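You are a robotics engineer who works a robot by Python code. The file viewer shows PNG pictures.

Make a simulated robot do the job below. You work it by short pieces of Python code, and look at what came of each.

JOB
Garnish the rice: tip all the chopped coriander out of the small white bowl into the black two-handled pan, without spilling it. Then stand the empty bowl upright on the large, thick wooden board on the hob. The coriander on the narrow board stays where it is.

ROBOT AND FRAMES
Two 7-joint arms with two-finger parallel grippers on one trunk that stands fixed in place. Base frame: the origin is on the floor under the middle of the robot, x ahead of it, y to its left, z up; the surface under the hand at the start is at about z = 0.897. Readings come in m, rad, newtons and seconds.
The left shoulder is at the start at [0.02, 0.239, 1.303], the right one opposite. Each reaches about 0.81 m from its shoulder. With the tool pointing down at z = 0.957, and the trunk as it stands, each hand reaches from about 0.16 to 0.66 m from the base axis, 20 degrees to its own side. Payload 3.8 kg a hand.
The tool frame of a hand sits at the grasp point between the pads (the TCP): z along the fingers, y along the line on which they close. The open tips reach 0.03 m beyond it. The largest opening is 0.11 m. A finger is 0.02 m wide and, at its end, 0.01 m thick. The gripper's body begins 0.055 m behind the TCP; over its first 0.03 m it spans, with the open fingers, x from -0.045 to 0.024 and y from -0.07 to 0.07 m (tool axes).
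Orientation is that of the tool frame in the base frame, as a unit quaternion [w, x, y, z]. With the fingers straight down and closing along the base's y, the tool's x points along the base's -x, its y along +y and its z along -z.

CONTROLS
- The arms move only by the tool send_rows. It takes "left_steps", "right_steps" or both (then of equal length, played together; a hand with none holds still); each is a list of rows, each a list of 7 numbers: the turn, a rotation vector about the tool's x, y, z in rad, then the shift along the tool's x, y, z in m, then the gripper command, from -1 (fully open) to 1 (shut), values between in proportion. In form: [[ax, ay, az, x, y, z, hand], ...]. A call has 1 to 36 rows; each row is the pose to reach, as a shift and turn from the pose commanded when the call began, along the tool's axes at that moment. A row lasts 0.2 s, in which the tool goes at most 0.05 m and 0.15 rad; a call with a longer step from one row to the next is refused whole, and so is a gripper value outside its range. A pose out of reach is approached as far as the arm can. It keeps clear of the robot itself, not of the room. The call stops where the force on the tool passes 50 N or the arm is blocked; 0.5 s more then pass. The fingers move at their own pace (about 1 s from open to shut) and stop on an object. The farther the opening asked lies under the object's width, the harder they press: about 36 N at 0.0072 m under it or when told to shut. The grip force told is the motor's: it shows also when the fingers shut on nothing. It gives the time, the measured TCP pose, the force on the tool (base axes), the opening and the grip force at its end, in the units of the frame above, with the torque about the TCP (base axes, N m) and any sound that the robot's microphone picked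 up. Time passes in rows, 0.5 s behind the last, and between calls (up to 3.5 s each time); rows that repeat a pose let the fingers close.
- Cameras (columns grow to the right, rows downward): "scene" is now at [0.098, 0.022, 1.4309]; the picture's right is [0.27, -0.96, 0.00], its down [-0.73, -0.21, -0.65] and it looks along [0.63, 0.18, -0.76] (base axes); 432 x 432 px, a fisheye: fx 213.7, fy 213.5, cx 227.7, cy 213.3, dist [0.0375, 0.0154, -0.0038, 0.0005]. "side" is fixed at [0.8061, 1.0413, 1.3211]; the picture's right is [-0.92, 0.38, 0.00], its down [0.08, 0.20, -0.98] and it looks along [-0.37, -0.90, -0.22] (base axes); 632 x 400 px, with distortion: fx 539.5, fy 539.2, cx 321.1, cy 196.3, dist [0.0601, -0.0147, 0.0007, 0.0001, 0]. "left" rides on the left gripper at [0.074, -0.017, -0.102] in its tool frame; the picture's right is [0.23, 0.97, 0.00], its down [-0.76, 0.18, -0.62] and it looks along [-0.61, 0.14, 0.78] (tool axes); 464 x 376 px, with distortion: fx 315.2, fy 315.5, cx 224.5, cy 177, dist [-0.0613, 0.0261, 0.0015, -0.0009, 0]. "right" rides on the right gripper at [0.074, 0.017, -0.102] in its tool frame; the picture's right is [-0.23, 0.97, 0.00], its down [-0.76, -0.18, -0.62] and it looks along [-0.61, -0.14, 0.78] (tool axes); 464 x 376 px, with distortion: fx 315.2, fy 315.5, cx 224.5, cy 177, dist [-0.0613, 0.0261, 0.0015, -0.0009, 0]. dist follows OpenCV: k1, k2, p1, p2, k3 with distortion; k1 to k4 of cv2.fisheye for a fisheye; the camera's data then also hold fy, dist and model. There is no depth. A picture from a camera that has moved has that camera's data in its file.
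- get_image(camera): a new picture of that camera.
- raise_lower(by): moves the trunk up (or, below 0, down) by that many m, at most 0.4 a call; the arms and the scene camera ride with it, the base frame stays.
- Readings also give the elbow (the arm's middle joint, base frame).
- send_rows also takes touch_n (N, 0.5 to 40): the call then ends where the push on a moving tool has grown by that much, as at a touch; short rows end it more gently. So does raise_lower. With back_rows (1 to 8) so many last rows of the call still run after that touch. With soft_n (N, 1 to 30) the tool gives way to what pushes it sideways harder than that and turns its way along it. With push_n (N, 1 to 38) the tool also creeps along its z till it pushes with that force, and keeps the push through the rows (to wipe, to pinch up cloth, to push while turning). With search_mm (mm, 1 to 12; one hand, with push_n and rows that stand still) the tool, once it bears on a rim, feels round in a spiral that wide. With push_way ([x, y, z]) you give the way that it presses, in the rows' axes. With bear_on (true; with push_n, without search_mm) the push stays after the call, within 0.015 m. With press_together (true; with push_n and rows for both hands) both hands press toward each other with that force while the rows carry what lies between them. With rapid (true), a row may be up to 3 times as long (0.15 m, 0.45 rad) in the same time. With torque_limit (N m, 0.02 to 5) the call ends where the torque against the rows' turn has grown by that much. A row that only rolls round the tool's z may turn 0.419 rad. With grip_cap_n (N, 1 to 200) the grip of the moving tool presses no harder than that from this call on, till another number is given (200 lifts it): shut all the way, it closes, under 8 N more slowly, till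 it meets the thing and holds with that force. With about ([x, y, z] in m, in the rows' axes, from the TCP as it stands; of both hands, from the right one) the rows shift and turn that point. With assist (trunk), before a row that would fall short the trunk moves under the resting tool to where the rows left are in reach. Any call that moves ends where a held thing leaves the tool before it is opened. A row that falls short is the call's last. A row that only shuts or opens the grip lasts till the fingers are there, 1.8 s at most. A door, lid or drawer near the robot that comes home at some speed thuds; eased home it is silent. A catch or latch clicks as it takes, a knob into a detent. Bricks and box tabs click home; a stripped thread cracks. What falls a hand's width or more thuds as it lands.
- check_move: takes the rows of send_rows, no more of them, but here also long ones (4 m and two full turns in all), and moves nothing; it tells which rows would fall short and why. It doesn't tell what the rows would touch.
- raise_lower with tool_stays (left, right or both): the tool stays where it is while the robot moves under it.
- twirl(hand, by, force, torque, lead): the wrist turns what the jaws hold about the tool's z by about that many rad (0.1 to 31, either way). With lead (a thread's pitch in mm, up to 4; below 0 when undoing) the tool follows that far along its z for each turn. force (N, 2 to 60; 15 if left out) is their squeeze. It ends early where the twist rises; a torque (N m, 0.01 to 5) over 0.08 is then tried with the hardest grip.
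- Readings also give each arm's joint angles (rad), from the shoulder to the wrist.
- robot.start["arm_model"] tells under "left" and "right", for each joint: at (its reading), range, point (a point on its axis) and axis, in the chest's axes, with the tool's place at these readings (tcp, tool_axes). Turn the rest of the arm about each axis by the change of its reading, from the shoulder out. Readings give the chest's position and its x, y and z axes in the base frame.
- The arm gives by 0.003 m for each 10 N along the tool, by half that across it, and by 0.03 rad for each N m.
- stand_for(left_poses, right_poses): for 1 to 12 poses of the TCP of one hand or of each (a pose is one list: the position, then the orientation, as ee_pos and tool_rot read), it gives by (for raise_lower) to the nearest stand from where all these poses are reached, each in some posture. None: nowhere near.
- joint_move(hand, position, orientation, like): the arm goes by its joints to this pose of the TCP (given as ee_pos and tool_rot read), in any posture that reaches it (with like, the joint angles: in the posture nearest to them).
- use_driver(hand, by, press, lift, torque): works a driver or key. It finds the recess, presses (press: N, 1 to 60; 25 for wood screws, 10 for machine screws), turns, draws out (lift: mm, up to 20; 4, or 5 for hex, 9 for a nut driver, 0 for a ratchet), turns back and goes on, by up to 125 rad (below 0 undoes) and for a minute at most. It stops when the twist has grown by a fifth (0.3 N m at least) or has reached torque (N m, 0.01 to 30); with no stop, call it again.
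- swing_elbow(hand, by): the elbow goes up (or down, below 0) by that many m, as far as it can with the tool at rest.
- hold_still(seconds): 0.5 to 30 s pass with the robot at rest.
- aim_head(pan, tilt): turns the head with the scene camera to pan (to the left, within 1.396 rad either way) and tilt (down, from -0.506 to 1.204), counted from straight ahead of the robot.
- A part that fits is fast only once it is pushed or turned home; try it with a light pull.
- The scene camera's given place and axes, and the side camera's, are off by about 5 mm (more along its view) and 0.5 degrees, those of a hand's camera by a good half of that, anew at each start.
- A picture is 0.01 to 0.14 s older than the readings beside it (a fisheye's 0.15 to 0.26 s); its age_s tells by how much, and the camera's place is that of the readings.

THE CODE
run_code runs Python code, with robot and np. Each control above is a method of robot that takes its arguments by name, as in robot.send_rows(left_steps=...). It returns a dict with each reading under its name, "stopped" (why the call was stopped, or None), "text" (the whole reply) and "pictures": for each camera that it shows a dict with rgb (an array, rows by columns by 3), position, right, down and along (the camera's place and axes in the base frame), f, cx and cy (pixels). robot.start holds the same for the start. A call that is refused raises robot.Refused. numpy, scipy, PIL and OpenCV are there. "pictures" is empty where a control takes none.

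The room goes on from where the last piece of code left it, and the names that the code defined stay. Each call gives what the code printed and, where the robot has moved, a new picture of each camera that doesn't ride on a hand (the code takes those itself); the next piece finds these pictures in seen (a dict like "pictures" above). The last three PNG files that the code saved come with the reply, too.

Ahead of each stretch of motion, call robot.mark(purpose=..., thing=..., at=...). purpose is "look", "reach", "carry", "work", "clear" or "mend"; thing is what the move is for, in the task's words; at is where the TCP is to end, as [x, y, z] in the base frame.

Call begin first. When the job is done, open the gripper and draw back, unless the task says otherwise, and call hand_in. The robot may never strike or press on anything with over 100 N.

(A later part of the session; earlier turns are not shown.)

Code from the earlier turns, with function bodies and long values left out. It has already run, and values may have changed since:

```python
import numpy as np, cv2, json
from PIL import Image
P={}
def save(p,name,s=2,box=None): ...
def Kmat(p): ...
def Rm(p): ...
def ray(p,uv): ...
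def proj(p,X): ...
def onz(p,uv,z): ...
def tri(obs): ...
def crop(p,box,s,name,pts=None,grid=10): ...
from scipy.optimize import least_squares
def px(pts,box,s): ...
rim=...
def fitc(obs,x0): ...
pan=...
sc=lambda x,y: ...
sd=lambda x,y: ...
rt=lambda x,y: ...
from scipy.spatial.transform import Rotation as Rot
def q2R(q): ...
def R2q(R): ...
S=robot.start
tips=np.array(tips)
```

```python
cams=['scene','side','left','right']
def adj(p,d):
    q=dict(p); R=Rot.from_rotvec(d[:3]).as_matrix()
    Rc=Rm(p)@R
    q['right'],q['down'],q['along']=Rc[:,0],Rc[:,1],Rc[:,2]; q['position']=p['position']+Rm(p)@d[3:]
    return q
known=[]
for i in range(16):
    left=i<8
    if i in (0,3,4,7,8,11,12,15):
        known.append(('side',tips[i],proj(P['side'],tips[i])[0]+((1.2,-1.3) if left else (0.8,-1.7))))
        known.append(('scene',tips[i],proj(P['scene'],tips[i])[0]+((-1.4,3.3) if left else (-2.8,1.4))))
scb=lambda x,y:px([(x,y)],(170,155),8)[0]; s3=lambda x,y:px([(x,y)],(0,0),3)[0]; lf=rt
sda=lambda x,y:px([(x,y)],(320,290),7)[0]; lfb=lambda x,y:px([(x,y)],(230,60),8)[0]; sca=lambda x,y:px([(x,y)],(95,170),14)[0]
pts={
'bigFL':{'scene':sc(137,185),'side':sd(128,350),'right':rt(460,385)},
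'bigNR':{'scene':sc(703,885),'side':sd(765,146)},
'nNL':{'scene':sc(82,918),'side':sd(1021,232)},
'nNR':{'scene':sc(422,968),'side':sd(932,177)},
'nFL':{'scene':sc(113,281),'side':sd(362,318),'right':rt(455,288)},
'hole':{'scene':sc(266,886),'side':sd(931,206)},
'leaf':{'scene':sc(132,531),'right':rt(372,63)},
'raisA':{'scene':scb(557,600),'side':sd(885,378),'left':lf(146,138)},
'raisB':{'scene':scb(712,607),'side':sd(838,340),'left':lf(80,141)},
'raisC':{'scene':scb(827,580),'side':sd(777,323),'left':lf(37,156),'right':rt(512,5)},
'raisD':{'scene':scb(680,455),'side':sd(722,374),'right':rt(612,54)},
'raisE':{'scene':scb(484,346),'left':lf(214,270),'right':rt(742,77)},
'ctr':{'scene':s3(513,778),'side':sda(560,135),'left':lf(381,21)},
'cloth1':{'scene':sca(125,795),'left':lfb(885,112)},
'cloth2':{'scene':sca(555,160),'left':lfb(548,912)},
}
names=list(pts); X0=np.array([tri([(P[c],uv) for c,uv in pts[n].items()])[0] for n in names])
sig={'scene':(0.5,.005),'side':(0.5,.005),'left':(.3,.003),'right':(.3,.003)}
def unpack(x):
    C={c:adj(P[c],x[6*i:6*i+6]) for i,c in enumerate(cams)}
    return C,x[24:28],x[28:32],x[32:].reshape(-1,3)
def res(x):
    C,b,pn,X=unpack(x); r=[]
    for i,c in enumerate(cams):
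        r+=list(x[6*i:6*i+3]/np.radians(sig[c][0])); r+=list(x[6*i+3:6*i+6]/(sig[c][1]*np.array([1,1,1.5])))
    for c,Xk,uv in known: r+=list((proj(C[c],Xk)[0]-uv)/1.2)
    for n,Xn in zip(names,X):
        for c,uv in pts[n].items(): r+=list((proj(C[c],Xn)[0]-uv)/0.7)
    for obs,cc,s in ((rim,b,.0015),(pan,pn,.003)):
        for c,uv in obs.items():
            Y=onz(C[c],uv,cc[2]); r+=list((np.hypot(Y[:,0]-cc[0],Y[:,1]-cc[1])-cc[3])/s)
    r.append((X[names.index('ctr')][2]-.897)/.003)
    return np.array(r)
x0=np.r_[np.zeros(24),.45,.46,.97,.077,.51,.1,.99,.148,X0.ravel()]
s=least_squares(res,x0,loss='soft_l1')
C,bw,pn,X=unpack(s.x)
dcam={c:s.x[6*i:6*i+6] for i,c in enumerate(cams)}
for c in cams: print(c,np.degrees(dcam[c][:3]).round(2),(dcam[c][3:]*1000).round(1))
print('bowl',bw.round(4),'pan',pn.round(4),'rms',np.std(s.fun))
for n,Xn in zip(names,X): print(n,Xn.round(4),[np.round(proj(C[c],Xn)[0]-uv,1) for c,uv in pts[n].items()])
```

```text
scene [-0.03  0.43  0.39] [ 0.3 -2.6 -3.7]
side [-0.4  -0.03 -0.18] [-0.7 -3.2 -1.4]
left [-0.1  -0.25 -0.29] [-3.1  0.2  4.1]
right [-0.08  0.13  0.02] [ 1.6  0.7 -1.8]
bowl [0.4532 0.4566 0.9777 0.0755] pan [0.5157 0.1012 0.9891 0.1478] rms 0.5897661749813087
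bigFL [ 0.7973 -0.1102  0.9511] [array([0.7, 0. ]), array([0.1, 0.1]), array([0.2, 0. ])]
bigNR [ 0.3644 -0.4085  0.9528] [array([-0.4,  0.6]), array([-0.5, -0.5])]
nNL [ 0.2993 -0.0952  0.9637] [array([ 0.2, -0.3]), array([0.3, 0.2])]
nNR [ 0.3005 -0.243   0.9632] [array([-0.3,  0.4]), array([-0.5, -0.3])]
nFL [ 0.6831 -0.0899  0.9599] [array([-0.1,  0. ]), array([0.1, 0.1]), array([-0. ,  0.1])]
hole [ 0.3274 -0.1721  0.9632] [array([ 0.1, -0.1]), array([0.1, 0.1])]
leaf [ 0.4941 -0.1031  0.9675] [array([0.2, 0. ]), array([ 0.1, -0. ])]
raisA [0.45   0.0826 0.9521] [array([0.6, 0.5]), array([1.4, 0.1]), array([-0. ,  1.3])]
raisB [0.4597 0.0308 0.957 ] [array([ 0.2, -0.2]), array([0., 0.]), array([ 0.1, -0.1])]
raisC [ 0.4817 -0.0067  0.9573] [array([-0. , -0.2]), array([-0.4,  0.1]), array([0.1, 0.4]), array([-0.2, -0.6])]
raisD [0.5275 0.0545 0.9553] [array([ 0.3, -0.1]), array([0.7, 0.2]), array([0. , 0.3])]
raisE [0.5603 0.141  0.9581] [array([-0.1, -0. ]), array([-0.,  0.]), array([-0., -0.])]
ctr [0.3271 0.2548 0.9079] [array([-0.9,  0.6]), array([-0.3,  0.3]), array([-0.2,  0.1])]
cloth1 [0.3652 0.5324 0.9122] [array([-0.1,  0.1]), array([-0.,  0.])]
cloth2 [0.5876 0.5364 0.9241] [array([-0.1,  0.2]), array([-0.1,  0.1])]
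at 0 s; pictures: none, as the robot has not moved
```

```python
def res2(x): return res(x)[:-1]
s=least_squares(res2,s.x,loss='soft_l1')
C,bw,pn,X=unpack(s.x)
dcam={c:s.x[6*i:6*i+6] for i,c in enumerate(cams)}
print('bowl',bw.round(4),'pan',pn.round(4),'rms',np.std(s.fun))
for n,Xn in zip(names,X): print(n,Xn.round(4))
sil=px([(160,350),(180,430),(220,520),(280,595),(350,650),(420,690),(938,420),(910,490),(870,565),(810,625),(750,668),(700,690)],(320,290),7)
for z in np.arange(bw[2],.905,-.005):
    Y=onz(C['side'],sil,z); d=np.hypot(Y[:,0]-bw[0],Y[:,1]-bw[1]); print(round(bw[2]-z,3),d[:6].min().round(4),d[6:].min().round(4))
foot=px([(372,670),(450,722),(560,742),(650,727),(700,695)],(320,290),7)
for z in (.897,.903,.907,.91,.915):
    Y=onz(C['side'],foot,z); print(z,np.hypot(Y[:,0]-bw[0],Y[:,1]-bw[1]).round(4))
# big board outline at its top
for n,uv in {'FR':sc(555,281),'NR':sc(703,880),'Nmid':sc(425,850),'narrowFR':sc(360,345),'narrow mid':sc(400,600),'bag':sc(392,347),'bag2':sc(455,225)}.items(): print(n,onz(C['scene'],uv,.953)[0].round(3),onz(C['scene'],uv,.963)[0].round(3))
print('handle near',tri([(C['scene'],scb(92,605)),(C['side'],sd(1153,340)),(C['left'],lf(305,103))]))
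print('handle far',tri([(C['scene'],scb(925,175)),(C['side'],sd(420,272)),(C['right'],rt(542,277))]))
print('lid knob',tri([(C['scene'],s3(515,395)),(C['side'],(140,324))]))
# top view of the bowl from the left camera on planes
def ortho(p,xr,yr,z,res=0.001):
    xs=np.arange(xr[1],xr[0],-res); ys=np.arange(yr[1],yr[0],-res)
    G=np.stack(np.meshgrid(xs,ys,indexing='ij'),-1); uv=proj(p,np.c_[G.reshape(-1,2),np.full(G.shape[0]*G.shape[1],z)]).reshape(len(xs),len(ys),2).astype(np.float32)
    return cv2.remap(p['rgb'],uv[...,0],uv[...,1],cv2.INTER_CUBIC)
Image.fromarray(ortho(C['scene'],(.2,.95),(-.6,.75),.953)).save('a.png')
Image.fromarray(np.hstack([ortho(C[c],(.36,.55),(.36,.55),.94,.0004) for c in ('left','scene','side')])).save('b.png')
```

```text
bowl [0.4528 0.4562 0.9785 0.0754] pan [0.5153 0.1013 0.9899 0.1476] rms 0.538669691898586
bigFL [ 0.7965 -0.1097  0.9518]
bigNR [ 0.3644 -0.4073  0.9537]
nNL [ 0.2992 -0.0948  0.9646]
nNR [ 0.3005 -0.2423  0.9641]
nFL [ 0.6824 -0.0894  0.9607]
hole [ 0.3273 -0.1716  0.9641]
leaf [ 0.4938 -0.1027  0.9682]
raisA [0.4497 0.0829 0.9529]
raisB [0.4594 0.031  0.9578]
raisC [ 0.4814 -0.0064  0.9581]
raisD [0.527  0.0547 0.9561]
raisE [0.5599 0.1411 0.9588]
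ctr [0.3269 0.2548 0.9095]
cloth1 [0.365  0.5319 0.9131]
cloth2 [0.5868 0.5358 0.9253]
0.0 0.0749 0.0777
0.005 0.0733 0.0759
0.01 0.073 0.0753
0.015 0.0717 0.0734
0.02 0.0697 0.0716
0.025 0.0689 0.0709
0.03 0.0663 0.0678
0.035 0.0633 0.0654
0.04 0.0605 0.061
0.045 0.0559 0.0575
0.05 0.051 0.0521
0.055 0.0454 0.0462
0.06 0.0394 0.0411
0.065 0.0329 0.037
0.07 0.0272 0.0343
0.897 [0.0311 0.0175 0.0147 0.0246 0.0348]
0.903 [0.0304 0.024  0.0234 0.0278 0.0335]
0.907 [0.0317 0.0292 0.0294 0.0314 0.0342]
0.91 [0.0334 0.0334 0.034  0.0347 0.0355]
0.915 [0.0375 0.0406 0.0417 0.0407 0.0389]
FR [ 0.799 -0.41   0.953] [ 0.784 -0.401  0.963]
NR [ 0.369 -0.41   0.953] [ 0.364 -0.401  0.963]
Nmid [ 0.362 -0.253  0.953] [ 0.357 -0.247  0.963]
narrowFR [ 0.684 -0.246  0.953] [ 0.672 -0.241  0.963]
narrow mid [ 0.499 -0.25   0.953] [ 0.49  -0.244  0.963]
bag [ 0.689 -0.268  0.953] [ 0.677 -0.262  0.963]
bag2 [ 0.834 -0.339  0.953] [ 0.819 -0.331  0.963]
handle near (array([0.37202   , 0.21755223, 1.00587766]), [array([ 0.5, -0.4]), array([0.9, 0.2]), array([0.1, 0.1])])
handle far (array([ 0.66105363, -0.01793583,  1.00394688]), [array([ 0., -0.]), array([0.2, 0.1]), array([0. , 0.4])])
lid knob (array([0.77727926, 0.44102012, 1.04822308]), [array([-0.,  0.]), array([-0.1, -0.1])])
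at 0 s; pictures: a.png, b.png
```

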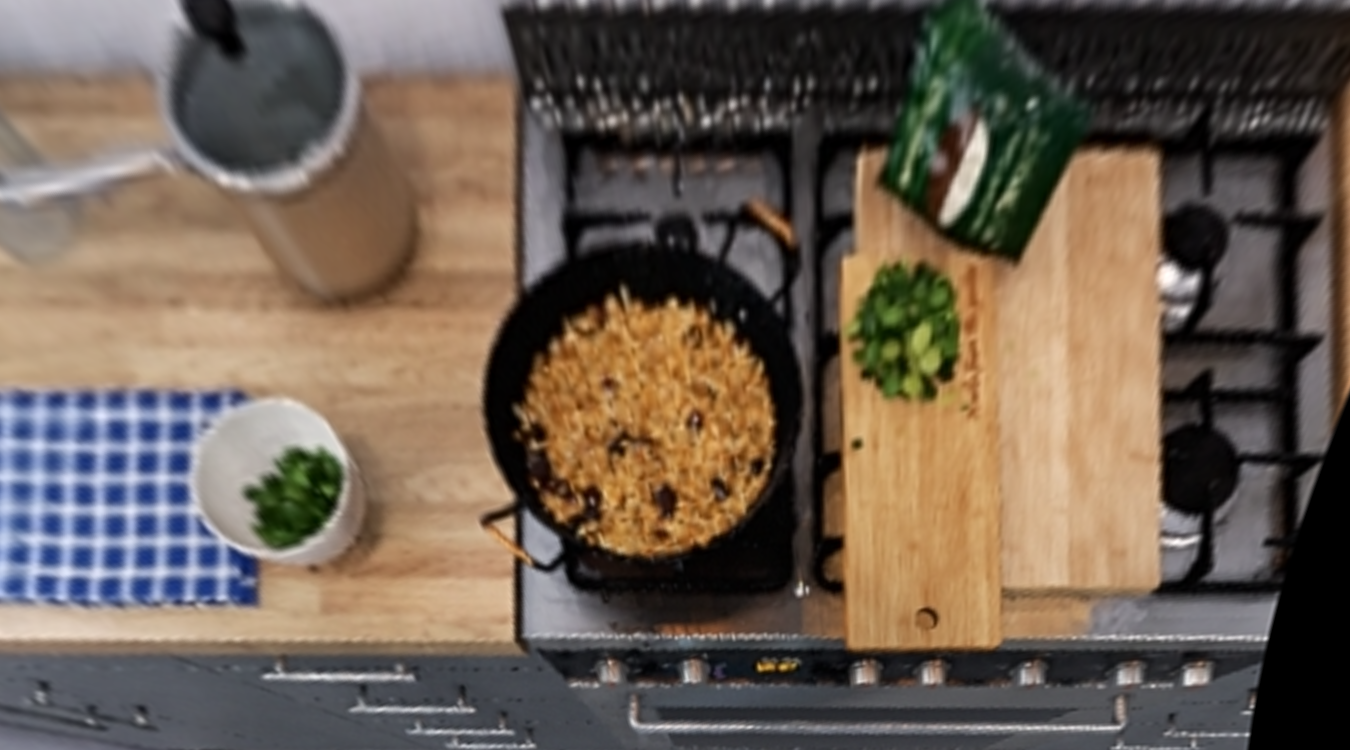

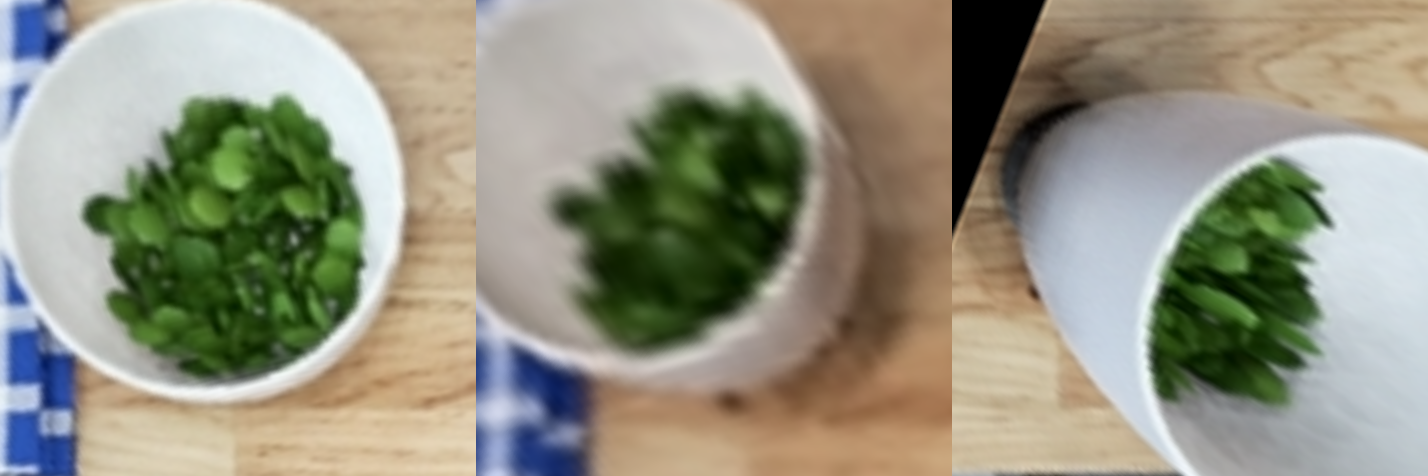

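```python
AM=S['arm_model']
def fk(q,h='left',chest=np.array([0.0008,-0.0007,1.3032]),full=False):
    m=AM[h]; R=np.eye(3); t=np.zeros(3); pts_=[];ax=[]
    for i in range(7):
        p=np.array(m['point'][i]); a=np.array(m['axis'][i]); a=a/np.linalg.norm(a)
        pts_.append(R@p+t+chest); ax.append(R@a)
        Ri=Rot.from_rotvec(a*(q[i]-m['at'][i])).as_matrix()
        t=R@(p-Ri@p)+t; R=R@Ri
    T=R@np.array(m['tcp'])+t+chest; Rt=R@np.array(m['tool_axes']).T
    return (T,Rt,np.array(pts_),np.array(ax)) if full else (T,Rt)
def ik(T,R,q0,h='left',chest=np.array([0.0008,-0.0007,1.3032]),it=60,cen=0.0):
    q=np.array(q0,float); rg=np.array(AM[h]['range']); mid=rg.mean(1); hw=(rg[:,1]-rg[:,0])/2
    for k in range(it):
        t,Rt,p,a=fk(q,h,chest,True)
        e=np.r_[T-t,0.3*Rot.from_matrix(R@Rt.T).as_rotvec()]
        J=np.vstack([np.cross(a,t-p).T,0.3*a.T])
        Jp=J.T@np.linalg.inv(J@J.T+1e-4*np.eye(6))
        g=-((q-mid)/hw)**5
        dq=Jp@e+cen*(np.eye(7)-np.linalg.pinv(J)@J)@g*(k<it-8)
        n=np.abs(dq).max(); 
        if n>.2: dq*=.2/n
        q=np.clip(q+dq,rg[:,0]+.02,rg[:,1]-.02)
        if cen==0 and np.linalg.norm(e)<1e-4: break
    return q,np.linalg.norm(e)
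print(fk(S['left_joint angles']))
Z=np.array([0,0,1.])
def rad(az): az=np.radians(az); return np.array([np.cos(az),np.sin(az),0])
LEAN=np.radians(15)
def grasp_local(sgn,lean=LEAN,depth=.024):
    # bowl frame: origin rim centre, x toward the grasp, z up
    g=np.array([1.,0,0]); z=-np.cos(lean)*Z-np.sin(lean)*g; y=sgn*(np.cos(lean)*g-np.sin(lean)*Z); x=np.cross(y,z)
    return g*.0745+z*(depth-.03),np.stack([x,y,z],1)
def tool_from_bowl(c,Rb,sgn):
    t,R=grasp_local(sgn); return c+Rb@t,Rb@R
def Rz(a): return Rot.from_euler('z',a,degrees=True).as_matrix()
def tiltR(haz,th): return Rot.from_rotvec(np.cross(Z,rad(haz))*np.radians(th)).as_matrix()
for az in (90,110,130,150,170):
  for cx in (.42,.46):
    out=[]
    for sgn in (1,-1):
        T,R=tool_from_bowl(np.array([cx,-.325,.953+.068]),Rz(az),sgn)
        try: r=robot.stand_for(left_poses=[list(T)+R2q(R)]); out.append(r['text'][:150])
        except Exception as e: out.append(str(e))
    W=T-.19*R[:,2]
    print(az,cx,T.round(3),W.round(3),np.linalg.norm(W-[.0208,.238,1.303]).round(3),out)
```

```text
(array([0.28735022, 0.30859084, 1.3612788 ]), array([[-9.99999494e-01, -7.40068598e-04,  1.35075995e-03],
       [-7.40315343e-04,  1.00000021e+00, -2.71502480e-04],
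       [-1.35075928e-03, -2.71902395e-04, -9.99999251e-01]]))
90 0.42 [ 0.42  -0.249  1.027] [ 0.42 -0.2   1.21] 0.6 ['by: None', 'by: None']
90 0.46 [ 0.46  -0.249  1.027] [ 0.46 -0.2   1.21] 0.627 ['by: None', 'by: None']
110 0.42 [ 0.394 -0.254  1.027] [ 0.377 -0.207  1.21 ] 0.578 ['by: -0.1', 'by: -0.1']
110 0.46 [ 0.434 -0.254  1.027] [ 0.417 -0.207  1.21 ] 0.603 ['by: None', 'by: None']
130 0.42 [ 0.371 -0.267  1.027] [ 0.34  -0.229  1.21 ] 0.573 ['by: None', 'by: None']
130 0.46 [ 0.411 -0.267  1.027] [ 0.38  -0.229  1.21 ] 0.596 ['by: None', 'by: None']
150 0.42 [ 0.354 -0.287  1.027] [ 0.312 -0.262  1.21 ] 0.586 ['by: None', 'by: None']
150 0.46 [ 0.394 -0.287  1.027] [ 0.352 -0.262  1.21 ] 0.607 ['by: None', 'by: None']
170 0.42 [ 0.345 -0.312  1.027] [ 0.297 -0.303  1.21 ] 0.615 ['by: None', 'by: None']
170 0.46 [ 0.385 -0.312  1.027] [ 0.337 -0.303  1.21 ] 0.633 ['by: None', 'by: None']
at 0 s; pictures: scene, side
```

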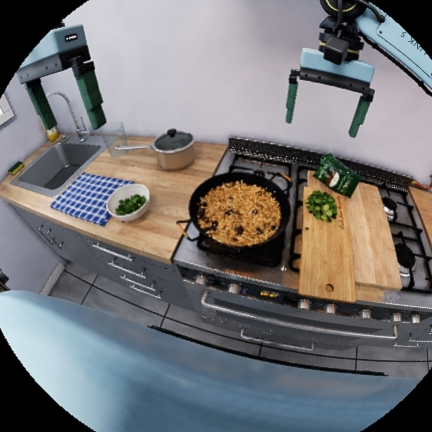

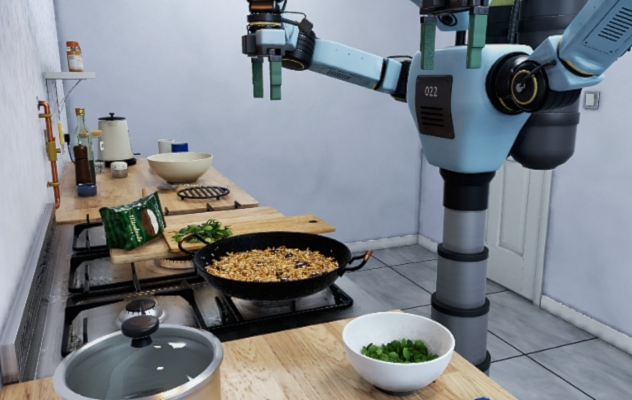

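```python
rng=np.random.default_rng(0); rg=np.array(AM['left']['range'])
def best_ik(T,R,dz=0,h='left',n=8):
    ch=np.array([0.0008,-0.0007,1.3032+dz]); out=[]
    for k in range(n):
        q0=rng.uniform(rg[:,0]*.8,rg[:,1]*.8); q0[0]=rng.uniform(.8,2); q0[1]=rng.uniform(-.2,.5); q0[3]=rng.uniform(.3,1.5)
        q,e=ik(T,R,q0,h,ch,it=70,cen=.1)
        if e<1e-3: out.append((np.min(np.minimum(q-rg[:,0],rg[:,1]-q)),q))
    out.sort(key=lambda a:-a[0]); return out
import time; t0=time.time()
for az in (90,105,120):
  for cx,cy in ((.42,-.305),(.42,-.32),(.45,-.305)):
    for dz in (0,-.1):
        T,R=tool_from_bowl(np.array([cx,cy,.953+.068]),Rz(az),1)
        o=best_ik(T,R,dz)
        print(az,cx,cy,dz,[(round(m,2),q.round(2)) for m,q in o[:1]], fk(o[0][1],chest=np.array([0,0,1.3032+dz]),full=True)[2][3].round(3) if o else None)
print(time.time()-t0)
```

```text
90 0.42 -0.305 0 [(np.float64(0.03), array([ 1.34, -0.37, -1.57,  0.89, -1.71,  1.25, -1.89]))] [0.302 0.095 1.237]
90 0.42 -0.305 -0.1 [(np.float64(0.05), array([ 1.55, -0.35, -1.51,  0.95, -1.56,  1.36, -1.84]))] [0.312 0.1   1.199]
90 0.42 -0.32 0 [] None
90 0.42 -0.32 -0.1 [] None
90 0.45 -0.305 0 [] None
90 0.45 -0.305 -0.1 [] None
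105 0.42 -0.305 0 [(np.float64(0.06), array([ 1.33, -0.34, -1.58,  1.04,  1.32, -1.26,  1.66]))] [0.305 0.103 1.233]
105 0.42 -0.305 -0.1 [(np.float64(0.07), array([ 1.64, -0.33, -1.63,  1.1 , -1.51,  1.26, -1.45]))] [0.315 0.107 1.221]
105 0.42 -0.32 0 [] None
105 0.42 -0.32 -0.1 [] None
105 0.45 -0.305 0 [] None
105 0.45 -0.305 -0.1 [(np.float64(0.04), array([ 1.6 , -0.36, -1.59,  0.94, -1.53,  1.3 , -1.57]))] [0.311 0.096 1.211]
120 0.42 -0.305 0 [(np.float64(0.04), array([ 1.35, -0.36, -1.63,  1.11, -1.88,  1.26, -1.11]))] [0.304 0.097 1.237]
120 0.42 -0.305 -0.1 [(np.float64(0.05), array([ 1.62, -0.35, -1.6 ,  1.17, -1.64,  1.31, -1.08]))] [0.312 0.1   1.216]
120 0.42 -0.32 0 [] None
120 0.42 -0.32 -0.1 [] None
120 0.45 -0.305 0 [] None
120 0.45 -0.305 -0.1 [(np.float64(0.02), array([ 1.58, -0.38, -1.56,  1.03,  1.48, -1.34,  1.94]))] [0.309 0.093 1.206]
8.070319890975952
at 0 s; pictures: none, as the robot has not moved
```

```python
from scipy.spatial.transform import Slerp
SGN=-1; DEPTH=.026; LEAN=np.radians(16)
tl,Rl=grasp_local(SGN,LEAN,DEPTH)
def Rb(az,th): return Rz(az)@Rot.from_euler('y',-th,degrees=True).as_matrix()
def tool(c,az,th=0):
    B=Rb(az,th); return np.array(c)+B@tl,B@Rl
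def tool_w(w,az,th=0):
    R=Rb(az,th)@Rl; return np.array(w)+.19*R[:,2],R
def bowl_of(T,R):
    B=R@Rl.T; return T-B@tl,B
cmd={h:(np.array(S[h+'_ee_pos']),q2R(S[h+'_tool_rot'])) for h in ('left','right')}
def rows(poses,g,h='left'):
    T0,R0=cmd[h]; g=np.broadcast_to(g,len(poses))
    return [[float(v) for v in np.r_[Rot.from_matrix(R0.T@R).as_rotvec(),R0.T@(T-T0),gi]] for (T,R),gi in zip(poses,g)]
AZ=-70; H=rad(AZ+180)
bc=bw[:3].copy(); pc=np.array([pn[0],pn[1],0])
def pour(th,z=1.08,back=.025):
    c=pc-back*H-.0757*np.cos(np.radians(th))*H+z*Z
    return tool(c,AZ,th)
def plan(cx,cy,azp):
    G=tool(bc,AZ); W=[(G[0]-.08*G[1][:,2],G[1]),G,tool(bc+[0,-.01,.08],AZ),tool([.49,.25,1.11],AZ,12),pour(35,1.10),pour(60,1.085),pour(90),pour(110),pour(130)]
    w0=W[-1][0]-.19*W[-1][1][:,2]
    F=tool([cx,cy,.953+.068],azp); wf=F[0]-.19*F[1][:,2]
    W+=[pour(100,1.10),tool_w([.47,.22,1.28],AZ+15,60),tool_w([.46,.12,1.32],AZ+50,30),tool_w([.44,.02,1.31],AZ+90,10),tool_w([.42,-.08,1.29],AZ+135,0),tool_w(wf+[0,.04,.06],azp,0),tool_w(wf+[0,0,.025],azp,0),F]
    return W
RR=(np.array([.27,-.50,1.30]),Rz(-25)@cmd['right'][1])
W=plan(.42,-.31,108)
q=np.array(S['left_joint angles']); prev=cmd['left']
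for T,R in W:
    sl=Slerp([0,1],Rot.from_matrix([prev[1],R]))
    for a in np.linspace(.2,1,5): q,e=ik(prev[0]*(1-a)+T*a,sl(a).as_matrix(),q,it=16,cen=.05)
    prev=(T,R); print(T.round(3),bowl_of(T,R)[0].round(3),q.round(2),round(e,4),fk(q,full=True)[2][3].round(3))
r=robot.check_move(left_steps=rows(W,0),right_steps=rows([RR]*len(W),-1,'right')); print(r['text'])
```

```text
[0.486 0.364 1.059] [0.46  0.435 1.055] [-1.1   2.52  0.56  1.5  -1.24  1.16 -2.19] 0.0 [0.273 0.414 1.404]
[0.479 0.385 0.982] [0.453 0.456 0.978] [-1.13  2.55  0.41  1.45 -1.19  0.94 -2.21] 0.0494 [0.28  0.409 1.395]
[0.479 0.375 1.062] [0.453 0.446 1.058] [-1.07  2.49  0.53  1.54 -1.24  1.15 -2.2 ] 0.0 [0.266 0.421 1.41 ]
[0.515 0.181 1.129] [0.49 0.25 1.11] [-1.13  2.55  1.01  1.47 -1.2   1.32 -1.95] 0.0693 [0.282 0.398 1.408]
[ 0.565 -0.037  1.147] [0.545 0.02  1.1  ] [-1.13  2.55  1.15  1.35 -1.1   0.96 -1.8 ] 0.2573 [0.281 0.397 1.412]
[0.549 0.01  1.152] [0.537 0.042 1.085] [-1.13  2.55  1.01  1.55 -0.8   0.47 -2.14] 0.1182 [0.282 0.398 1.408]
[0.523 0.081 1.156] [0.524 0.078 1.08 ] [-1.13  2.2   1.3   1.93 -0.18  0.22 -2.98] 0.2428 [0.218 0.481 1.387]
[0.505 0.13  1.15 ] [0.515 0.102 1.08 ] [-1.13  1.96  1.41  2.07  0.43  0.48 -2.98] 0.3321 [0.158 0.525 1.362]
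[0.49  0.172 1.135] [0.507 0.124 1.08 ] [-1.13  1.99  1.11  1.93  0.76  0.9  -2.98] 0.3651 [0.167 0.522 1.357]
[0.514 0.106 1.174] [0.519 0.09  1.1  ] [-1.13  2.01  1.53  2.12  0.03  0.28 -2.98] 0.3206 [0.169 0.518 1.371]
[0.546 0.112 1.143] [0.526 0.14  1.076] [-0.98  2.55  0.6   1.72 -0.4   0.2  -2.33] 0.0477 [0.263 0.405 1.438]
[0.503 0.104 1.136] [0.443 0.126 1.095] [-1.13  2.55  1.09  1.71 -1.44  1.08 -0.75] 0.0686 [0.281 0.397 1.411]
[0.421 0.013 1.121] [ 0.352 -0.012  1.104] [-1.13  2.55  1.18  1.72 -1.16  1.22  0.06] 0.1693 [0.281 0.396 1.413]
[ 0.398 -0.127  1.107] [ 0.366 -0.196  1.104] [-1.13  2.55  1.21  1.73 -1.15  0.93  1.02] 0.2906 [0.281 0.396 1.414]
[ 0.397 -0.198  1.085] [ 0.42  -0.27   1.081] [-1.13  2.55  1.23  1.83 -1.58  0.88  2.21] 0.3805 [0.281 0.396 1.414]
[ 0.397 -0.238  1.05 ] [ 0.42  -0.31   1.046] [-1.13  2.55  1.2   1.83 -1.69  0.84  2.35] 0.4446 [0.281 0.396 1.414]
[ 0.397 -0.238  1.025] [ 0.42  -0.31   1.021] [-1.13  2.55  1.17  1.85 -1.76  0.81  2.4 ] 0.4573 [0.281 0.397 1.413]
left hand would fall short: row 2, 4, 5, 6, 7, 8, 9, 10, 11, 12, 13, 14, 15, 16, 17 (row 2: joint 1, 2 at its end (1 is at the shoulder); short by 0.029 m and 0.0 rad; another posture of the arm reaches the last pose; with assist the robot looks for a place from which the rows are in reach)
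right hand would fall short: row 1, 2, 3, 4, 5, 6, 7, 8, 9, 10, 11, 12, 13, 14, 15, 16, 17 (row 1: joint 1, 6 at its end (1 is at the shoulder); short by 0.061 m and 0.07 rad; another posture of the arm reaches the last pose; with assist the robot looks for a place from which the rows are in reach)
at 0 s; pictures: scene, side
```

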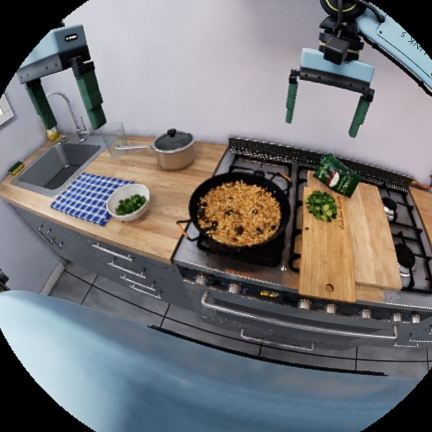

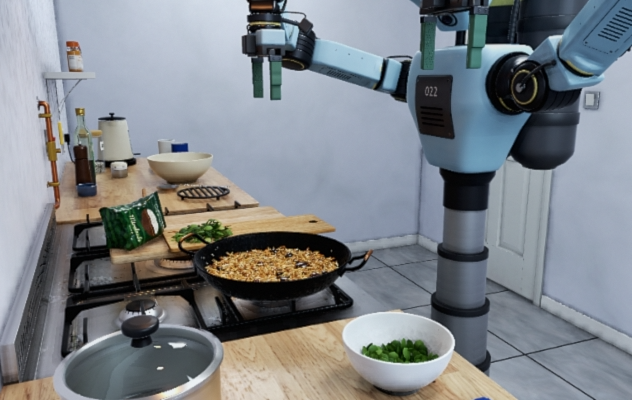

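```python
def sim(W,q,prev,dz=0,h='left',verbose=True,n=6):
    ch=np.array([0.0008,-0.0007,1.3032+dz]); out=[]
    for T,R in W:
        sl=Slerp([0,1],Rot.from_matrix([prev[1],R]))
        for a in np.linspace(1/n,1,n): q,e=ik(prev[0]*(1-a)+T*a,sl(a).as_matrix(),q,h,ch,it=16,cen=.05)
        prev=(T,R); out.append((q,e))
        if verbose: print(T.round(3),bowl_of(T,R)[0].round(3),q.round(2),round(e,4),fk(q,h,ch,True)[2][3].round(3))
    return out
for SGN in (-1,1):
    tl,Rl=grasp_local(SGN,LEAN,DEPTH); W=plan(.42,-.31,108)
    o=best_ik(*W[0],n=24); seenb=set()
    for m,q in o:
        key=(q[1]>1.57,q[5]>0,q[6]>0,q[2]>0)
        if key in seenb: continue
        seenb.add(key); print('SGN',SGN,'start',q.round(2),round(m,2))
        sim(W,q,W[0])
```

```text
38  1.05 ] [ 0.42  -0.31   1.046] [ 0.53 -0.38 -0.09  1.47 -0.84 -1.99  2.98] 0.4786 [0.197 0.116 1.061]
[ 0.397 -0.238  1.025] [ 0.42  -0.31   1.021] [ 0.47 -0.38 -0.08  1.46 -0.78 -1.99  2.98] 0.4663 [0.183 0.116 1.051]
SGN -1 start [ 0.93 -0.36  0.75  1.5  -1.14 -1.88 -0.48] 0.05
[0.486 0.364 1.059] [0.46  0.435 1.055] [ 0.95 -0.37  0.77  1.5  -1.16 -1.86 -0.49] 0.0 [0.283 0.142 1.14 ]
[0.479 0.385 0.982] [0.453 0.456 0.978] [ 0.82 -0.32  0.81  1.44 -1.04 -1.73 -0.43] 0.0 [0.264 0.158 1.105]
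[0.479 0.375 1.062] [0.453 0.446 1.058] [ 0.93 -0.34  0.75  1.53 -1.14 -1.88 -0.52] 0.0 [0.283 0.149 1.135]
[0.515 0.181 1.129] [0.49 0.25 1.11] [ 1.01 -0.38  0.51  1.49 -1.03 -1.99 -0.17] 0.1434 [0.292 0.131 1.162]
[ 0.565 -0.037  1.147] [0.545 0.02  1.1  ] [ 1.07 -0.38 -0.13  1.04  0.19 -1.92  0.82] 0.0 [0.297 0.115 1.187]
[0.549 0.01  1.152] [0.537 0.042 1.085] [ 0.85 -0.   -0.32  1.5   0.84 -1.68  1.01] 0.0 [0.282 0.227 1.112]
[0.523 0.081 1.156] [0.524 0.078 1.08 ] [ 0.56  0.24 -0.18  1.72  1.33 -1.29  0.82] 0.0 [0.212 0.308 1.051]
[0.505 0.13  1.15 ] [0.515 0.102 1.08 ] [ 0.38  0.25 -0.02  1.69  1.71 -1.18  0.5 ] 0.0 [0.164 0.316 1.023]
[0.49  0.172 1.135] [0.507 0.124 1.08 ] [ 0.29  0.14  0.14  1.54  2.03 -1.29  0.18] 0.0 [0.14  0.287 1.006]
[0.514 0.106 1.174] [0.519 0.09  1.1  ] [ 0.5   0.35 -0.18  1.74  1.58 -1.13  0.73] 0.0 [0.194 0.343 1.05 ]
[0.546 0.112 1.143] [0.526 0.14  1.076] [ 0.87  0.48 -0.59  1.72  1.1  -1.4   1.37] 0.0 [0.26  0.373 1.132]
[0.503 0.104 1.136] [0.443 0.126 1.095] [ 1.17  0.42 -0.97  1.69  1.06 -1.83  2.24] 0.0 [0.308 0.347 1.2  ]
[0.421 0.013 1.121] [ 0.352 -0.012  1.104] [ 1.14  0.15 -0.98  1.61  1.22 -1.99  2.98] 0.0661 [0.32  0.262 1.182]
[ 0.398 -0.127  1.107] [ 0.366 -0.196  1.104] [ 0.67 -0.38 -0.25  1.5  -0.19 -1.99  2.98] 0.2218 [0.228 0.111 1.089]
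[ 0.397 -0.198  1.085] [ 0.42  -0.27   1.081] [ 0.59 -0.38 -0.11  1.56 -0.89 -1.99  2.98] 0.4573 [0.21  0.115 1.071]
[ 0.397 -0.238  1.05 ] [ 0.42  -0.31   1.046] [ 0.53 -0.38 -0.09  1.47 -0.84 -1.99  2.98] 0.4786 [0.197 0.116 1.061]
[ 0.397 -0.238  1.025] [ 0.42  -0.31   1.021] [ 0.47 -0.38 -0.08  1.46 -0.78 -1.99  2.98] 0.4663 [0.183 0.116 1.051]
SGN 1 start [ 1.74  0.83 -2.02  1.51 -1.58  1.49  1.01] 0.52
[0.486 0.364 1.059] [0.46  0.435 1.055] [ 1.66  0.85 -1.89  1.51 -1.65  1.55  1.  ] 0.0 [0.254 0.462 1.314]
[0.479 0.385 0.982] [0.453 0.456 0.978] [ 1.47  0.87 -1.85  1.44 -1.76  1.44  0.98] 0.0 [0.249 0.466 1.271]
[0.479 0.375 1.062] [0.453 0.446 1.058] [ 1.59  0.9  -1.78  1.54 -1.71  1.61  0.99] 0.0 [0.243 0.474 1.302]
[0.515 0.181 1.129] [0.49 0.25 1.11] [ 1.69  0.55 -1.7   1.45 -1.49  1.58  1.24] 0.0 [0.31  0.381 1.333]
[ 0.565 -0.037  1.147] [0.545 0.02  1.1  ] [ 1.62  0.11 -1.57  1.04 -1.44  1.28  1.27] 0.0 [0.344 0.244 1.318]
[0.549 0.01  1.152] [0.537 0.042 1.085] [ 1.45  0.5  -1.44  1.5  -1.48  0.9   1.28] 0.0 [0.316 0.367 1.271]
[0.523 0.081 1.156] [0.524 0.078 1.08 ] [ 1.02  0.8  -1.1   1.72 -1.13  0.56  0.73] 0.0 [0.236 0.45  1.187]
[0.505 0.13  1.15 ] [0.515 0.102 1.08 ] [ 0.58  0.76 -0.67  1.69 -0.72  0.66  0.15] 0.0 [0.176 0.446 1.11 ]
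[0.49  0.172 1.135] [0.507 0.124 1.08 ] [ 0.34  0.58 -0.38  1.54 -0.47  0.94 -0.2 ] 0.0 [0.14  0.406 1.053]
[0.514 0.106 1.174] [0.519 0.09  1.1  ] [ 0.86  0.83 -0.93  1.75 -0.89  0.55  0.46] 0.0 [0.21  0.461 1.163]
[0.546 0.112 1.143] [0.526 0.14  1.076] [ 1.48  0.78 -1.51  1.72 -1.62  0.81  1.54] 0.0 [0.271 0.443 1.281]
[0.503 0.104 1.136] [0.443 0.126 1.095] [ 1.64  0.54 -1.62  1.69 -1.69  1.39  2.39] 0.0 [0.311 0.38  1.323]
[0.421 0.013 1.121] [ 0.352 -0.012  1.104] [ 1.95  0.2  -2.05  1.61 -1.07  1.19  2.98] 0.0438 [0.324 0.276 1.411]
[ 0.398 -0.127  1.107] [ 0.366 -0.196  1.104] [ 2.35 -0.38 -2.55  1.43  0.35  0.76  2.98] 0.084 [0.247 0.103 1.492]
[ 0.397 -0.198  1.085] [ 0.42  -0.27   1.081] [ 2.68 -0.38 -2.55  1.56  1.02  0.54  2.98] 0.2743 [0.173 0.103 1.555]
[ 0.397 -0.238  1.05 ] [ 0.42  -0.31   1.046] [ 2.6  -0.38 -2.55  1.48  1.03  0.48  2.98] 0.3131 [0.192 0.103 1.542]
[ 0.397 -0.238  1.025] [ 0.42  -0.31   1.021] [ 2.52 -0.38 -2.55  1.45  1.03  0.44  2.98] 0.3092 [0.212 0.103 1.527]
SGN 1 start [ 1.64  0.86 -1.86  1.5   1.48 -1.57 -2.14] 0.44
[0.486 0.364 1.059] [0.46  0.435 1.055] [ 1.6   0.86 -1.8   1.5   1.45 -1.6  -2.14] 0.0 [0.252 0.464 1.303]
[0.479 0.385 0.982] [0.453 0.456 0.978] [ 1.42  0.87 -1.78  1.44  1.35 -1.47 -2.17] 0.0 [0.246 0.467 1.263]
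[0.479 0.375 1.062] [0.453 0.446 1.058] [ 1.55  0.91 -1.72  1.54  1.41 -1.64 -2.16] 0.0 [0.242 0.474 1.294]
[0.515 0.181 1.129] [0.49 0.25 1.11] [ 1.65  0.55 -1.64  1.45  1.62 -1.62 -1.9 ] 0.0 [0.31  0.382 1.323]
[ 0.565 -0.037  1.147] [0.545 0.02  1.1  ] [ 1.57  0.11 -1.48  1.04  1.62 -1.33 -1.86] 0.0 [0.344 0.243 1.305]
[0.549 0.01  1.152] [0.537 0.042 1.085] [ 1.36  0.48 -1.3   1.5   1.57 -0.99 -1.86] 0.0 [0.315 0.362 1.248]
[0.523 0.081 1.156] [0.524 0.078 1.08 ] [ 0.89  0.74 -0.91  1.72  1.86 -0.67 -2.34] 0.0 [0.23  0.438 1.158]
[0.505 0.13  1.15 ] [0.515 0.102 1.08 ] [ 0.43  0.52 -0.31  1.69  2.   -0.9  -2.74] 0.0 [0.164 0.389 1.055]
[0.49  0.172 1.135] [0.507 0.124 1.08 ] [ 0.29  0.11  0.18  1.54  2.   -1.31 -2.95] 0.0 [0.141 0.279 1.006]
[0.514 0.106 1.174] [0.519 0.09  1.1  ] [ 0.49  0.28 -0.12  1.74  1.52 -1.2  -2.41] 0.0 [0.194 0.323 1.043]
[0.546 0.112 1.143] [0.526 0.14  1.076] [ 0.85  0.47 -0.56  1.72  1.08 -1.42 -1.78] 0.0 [0.26  0.369 1.128]
[0.503 0.104 1.136] [0.443 0.126 1.095] [ 1.19  0.43 -0.99  1.69  1.08 -1.82 -0.89] 0.0 [0.308 0.35  1.205]
[0.421 0.013 1.121] [ 0.352 -0.012  1.104] [ 1.41  0.27 -1.34  1.61  1.52 -1.75  0.11] 0.0 [0.336 0.295 1.258]
[ 0.398 -0.127  1.107] [ 0.366 -0.196  1.104] [ 1.45 -0.   -1.46  1.41  1.59 -1.43  0.96] 0.0 [0.341 0.207 1.267]
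[ 0.397 -0.198  1.085] [ 0.42  -0.27   1.081] [ 1.46 -0.2  -1.55  1.3   1.38 -1.31  1.82] 0.0 [0.329 0.146 1.268]
[ 0.397 -0.238  1.05 ] [ 0.42  -0.31   1.046] [ 1.38 -0.34 -1.57  1.08  1.33 -1.27  1.75] 0.0 [0.309 0.102 1.247]
[ 0.397 -0.238  1.025] [ 0.42  -0.31   1.021] [ 1.31 -0.35 -1.57  1.05  1.27 -1.25  1.73] 0.0 [0.303 0.1   1.227]
SGN 1 start [ 0.86 -0.26  0.59  1.5  -0.99 -1.99  2.72] 0.02
[0.486 0.364 1.059] [0.46  0.435 1.055] [ 0.96 -0.38  0.8   1.5  -1.19 -1.84  2.64] 0.0016 [0.285 0.138 1.145]
[0.479 0.385 0.982] [0.453 0.456 0.978] [ 0.89 -0.37  0.92  1.44 -1.14 -1.66  2.67] 0.0 [0.272 0.144 1.122]
[0.479 0.375 1.062] [0.453 0.446 1.058] [ 0.98 -0.38  0.84  1.54 -1.21 -1.82  2.59] 0.0031 [0.287 0.139 1.148]
[0.515 0.181 1.129] [0.49 0.25 1.11] [ 1.01 -0.38  0.51  1.5  -1.03 -1.99  2.96] 0.1453 [0.292 0.131 1.162]
[ 0.565 -0.037  1.147] [0.545 0.02  1.1  ] [ 1.12 -0.38  0.6   1.38 -0.82 -1.99  2.98] 0.3154 [0.306 0.134 1.191]
[0.549 0.01  1.152] [0.537 0.042 1.085] [ 1.03 -0.38  0.68  1.74 -0.48 -1.99  2.98] 0.327 [0.295 0.135 1.164]
[0.523 0.081 1.156] [0.524 0.078 1.08 ] [ 1.02 -0.38  1.04  1.95  0.09 -1.99  2.98] 0.3222 [0.292 0.142 1.155]
[0.505 0.13  1.15 ] [0.515 0.102 1.08 ] [ 0.96 -0.38  1.22  1.81  0.57 -1.99  2.98] 0.2526 [0.28  0.144 1.134]
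[0.49  0.172 1.135] [0.507 0.124 1.08 ] [ 0.75 -0.38  1.15  1.56  1.15 -1.99  2.98] 0.1541 [0.241 0.143 1.086]
[0.514 0.106 1.174] [0.519 0.09  1.1  ] [ 1.07 -0.38  1.17  1.94  0.27 -1.99  2.98] 0.3158 [0.297 0.143 1.164]
[0.546 0.112 1.143] [0.526 0.14  1.076] [ 1.06 -0.38  0.86  1.89 -0.54 -1.99  2.98] 0.2754 [0.299 0.139 1.17 ]
[0.503 0.104 1.136] [0.443 0.126 1.095] [ 1.02 -0.38  0.59  1.8  -1.26 -1.99  2.98] 0.3295 [0.294 0.133 1.165]
[0.421 0.013 1.121] [ 0.352 -0.012  1.104] [ 1.07 -0.38  0.54  1.48 -1.81 -1.99  2.98] 0.518 [0.301 0.132 1.18 ]
[ 0.398 -0.127  1.107] [ 0.366 -0.196  1.104] [ 1.22 -0.38  0.94  1.25 -1.81 -1.99  2.98] 0.7683 [0.316 0.14  1.213]
[ 0.397 -0.198  1.085] [ 0.42  -0.27   1.081] [ 1.53  2.12  1.33  0.05 -0.44 -1.41  2.98] 1.3229 [-0.171  0.498  1.318]
[ 0.397 -0.238  1.05 ] [ 0.42  -0.31   1.046] [-1.13  2.55  1.62  0.05 -0.34 -1.82  2.98] 1.3007 [0.277 0.395 1.425]
[ 0.397 -0.238  1.025] [ 0.42  -0.31   1.021] [-1.13  2.55  1.64  0.05 -0.46 -1.55  2.98] 1.3822 [0.276 0.395 1.426]
at 0 s; pictures: none, as the robot has not moved
```

```python
SGN=-1
tl,Rl=grasp_local(SGN,LEAN,DEPTH); W=plan(.42,-.31,108)
for q0 in ([1.66,.85,-1.89,1.51,-1.65,1.55,-2.14],[1.6,.86,-1.8,1.5,1.45,-1.6,1.0]):
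    print('start',q0); sim(W,np.array(q0),W[0])
# right arm rest candidates
qr=np.array(S['right_joint angles'])
for p,yaw in (([.33,-.52,1.30],-20),([.36,-.50,1.25],-30),([.38,-.52,1.22],0),([.35,-.55,1.25],-40)):
    RR=(np.array(p),Rz(yaw)@cmd['right'][1])
    print(p,yaw,robot.check_move(right_steps=rows([RR],-1,'right'))['text'])
    o=sim([RR],qr,cmd['right'],h='right',verbose=False,n=10); print(o[0][0].round(2),o[0][1],fk(o[0][0],'right',full=True)[2][3].round(3))
```

```text
start [1.66, 0.85, -1.89, 1.51, -1.65, 1.55, -2.14]
[0.486 0.364 1.059] [0.46  0.435 1.055] [ 1.63  0.86 -1.85  1.5  -1.67  1.57 -2.14] 0.0 [0.253 0.463 1.309]
[0.479 0.385 0.982] [0.453 0.456 0.978] [ 1.46  0.87 -1.84  1.44 -1.76  1.44 -2.16] 0.0 [0.249 0.466 1.271]
[0.479 0.375 1.062] [0.453 0.446 1.058] [ 1.6   0.9  -1.79  1.54 -1.7   1.61 -2.15] 0.0 [0.243 0.473 1.303]
[0.515 0.181 1.129] [0.49 0.25 1.11] [ 1.69  0.55 -1.71  1.45 -1.48  1.58 -1.9 ] 0.0 [0.31  0.381 1.333]
[ 0.565 -0.037  1.147] [0.545 0.02  1.1  ] [ 1.61  0.11 -1.57  1.04 -1.44  1.28 -1.87] 0.0 [0.344 0.244 1.317]
[0.549 0.01  1.152] [0.537 0.042 1.085] [ 1.44  0.5  -1.43  1.5  -1.48  0.9  -1.87] 0.0 [0.316 0.366 1.27 ]
[0.523 0.081 1.156] [0.524 0.078 1.08 ] [ 0.99  0.78 -1.05  1.72 -1.17  0.58 -2.39] 0.0 [0.235 0.447 1.18 ]
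[0.505 0.13  1.15 ] [0.515 0.102 1.08 ] [ 0.47  0.61 -0.43  1.69 -1.    0.8  -2.81] 0.0 [0.167 0.414 1.074]
[0.49  0.172 1.135] [0.507 0.124 1.08 ] [ 0.28  0.18  0.1   1.54 -1.06  1.25 -2.98] 0.0011 [0.138 0.299 1.008]
[0.514 0.106 1.174] [0.519 0.09  1.1  ] [ 0.51  0.36 -0.2   1.74 -1.55  1.11 -2.41] 0.0 [0.193 0.347 1.052]
[0.546 0.112 1.143] [0.526 0.14  1.076] [ 0.92  0.54 -0.68  1.72 -1.99  1.33 -1.74] 0.0 [0.261 0.389 1.148]
[0.503 0.104 1.136] [0.443 0.126 1.095] [ 1.3   0.49 -1.15  1.69 -1.96  1.7  -0.83] 0.0 [0.311 0.365 1.234]
[0.421 0.013 1.121] [ 0.352 -0.012  1.104] [ 1.5   0.28 -1.46  1.61 -1.53  1.66  0.11] 0.0 [0.338 0.3   1.283]
[ 0.398 -0.127  1.107] [ 0.366 -0.196  1.104] [ 1.53  0.   -1.56  1.41 -1.45  1.35  0.96] 0.0 [0.343 0.209 1.29 ]
[ 0.397 -0.198  1.085] [ 0.42  -0.27   1.081] [ 1.55 -0.2  -1.66  1.3  -1.64  1.21  1.83] 0.0 [0.331 0.145 1.295]
[ 0.397 -0.238  1.05 ] [ 0.42  -0.31   1.046] [ 1.46 -0.35 -1.68  1.08 -1.69  1.19  1.76] 0.0 [0.312 0.101 1.267]
[ 0.397 -0.238  1.025] [ 0.42  -0.31   1.021] [ 1.39 -0.35 -1.68  1.05 -1.75  1.17  1.75] 0.0 [0.308 0.099 1.247]
start [1.6, 0.86, -1.8, 1.5, 1.45, -1.6, 1.0]
[0.486 0.364 1.059] [0.46  0.435 1.055] [ 1.57  0.87 -1.77  1.5   1.43 -1.61  1.  ] 0.0 [0.252 0.465 1.298]
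[0.479 0.385 0.982] [0.453 0.456 0.978] [ 1.4   0.88 -1.75  1.44  1.34 -1.48  0.97] 0.0 [0.245 0.467 1.26 ]
[0.479 0.375 1.062] [0.453 0.446 1.058] [ 1.53  0.91 -1.69  1.53  1.4  -1.65  0.98] 0.0 [0.241 0.475 1.291]
[0.515 0.181 1.129] [0.49 0.25 1.11] [ 1.64  0.55 -1.63  1.45  1.61 -1.62  1.24] 0.0 [0.31  0.382 1.321]
[ 0.565 -0.037  1.147] [0.545 0.02  1.1  ] [ 1.57  0.11 -1.48  1.04  1.62 -1.33  1.28] 0.0 [0.344 0.243 1.305]
[0.549 0.01  1.152] [0.537 0.042 1.085] [ 1.36  0.48 -1.29  1.5   1.57 -0.99  1.28] 0.0 [0.315 0.362 1.248]
[0.523 0.081 1.156] [0.524 0.078 1.08 ] [ 0.91  0.75 -0.94  1.72  1.88 -0.65  0.8 ] 0.0 [0.231 0.44  1.162]
[0.505 0.13  1.15 ] [0.515 0.102 1.08 ] [ 0.47  0.62 -0.44  1.69  2.15 -0.79  0.33] 0.0 [0.168 0.415 1.075]
[0.49  0.172 1.135] [0.507 0.124 1.08 ] [ 0.28  0.3  -0.03  1.54  2.23 -1.14  0.08] 0.0 [0.135 0.333 1.015]
[0.514 0.106 1.174] [0.519 0.09  1.1  ] [ 0.54  0.48 -0.32  1.74  1.69 -0.99  0.72] 0.0 [0.194 0.378 1.068]
[0.546 0.112 1.143] [0.526 0.14  1.076] [ 0.93  0.56 -0.71  1.72  1.17 -1.31  1.41] 0.0 [0.262 0.392 1.152]
[0.503 0.104 1.136] [0.443 0.126 1.095] [ 1.22  0.45 -1.04  1.69  1.11 -1.78  2.27] 0.0 [0.309 0.356 1.215]
[0.421 0.013 1.121] [ 0.352 -0.012  1.104] [ 1.15  0.16 -1.    1.61  1.24 -1.99  2.98] 0.0659 [0.321 0.265 1.186]
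[ 0.398 -0.127  1.107] [ 0.366 -0.196  1.104] [ 0.67 -0.38 -0.25  1.5  -0.19 -1.99  2.98] 0.2218 [0.228 0.111 1.089]
[ 0.397 -0.198  1.085] [ 0.42  -0.27   1.081] [ 0.59 -0.38 -0.11  1.56 -0.89 -1.99  2.98] 0.4573 [0.21  0.115 1.071]
[ 0.397 -0.238  1.05 ] [ 0.42  -0.31   1.046] [ 0.53 -0.38 -0.09  1.47 -0.84 -1.99  2.98] 0.4786 [0.197 0.116 1.061]
[ 0.397 -0.238  1.025] [ 0.42  -0.31   1.021] [ 0.47 -0.38 -0.08  1.46 -0.78 -1.99  2.98] 0.4663 [0.183 0.116 1.051]
[0.33, -0.52, 1.3] -20 every row is in reach
[ 2.3   1.46 -1.77  1.68 -1.42  1.99 -2.54] 0.033198977902306144 [ 0.073 -0.557  1.342]
[0.36, -0.5, 1.25] -30 every row is in reach
[ 2.04  1.44 -1.66  1.73 -1.45  1.93 -2.31] 1.2213832765468158e-16 [ 0.086 -0.555  1.333]
[0.38, -0.52, 1.22] 0 every row is in reach
[ 1.93  1.42 -1.65  1.64 -1.5   1.84 -2.92] 4.157113819041247e-16 [ 0.094 -0.554  1.328]
[0.35, -0.55, 1.25] -40 every row is in reach
[ 2.03  1.48 -1.65  1.61 -1.52  1.96 -2.31] 2.244980430587941e-16 [ 0.073 -0.558  1.327]
at 0 s; pictures: scene, side
```

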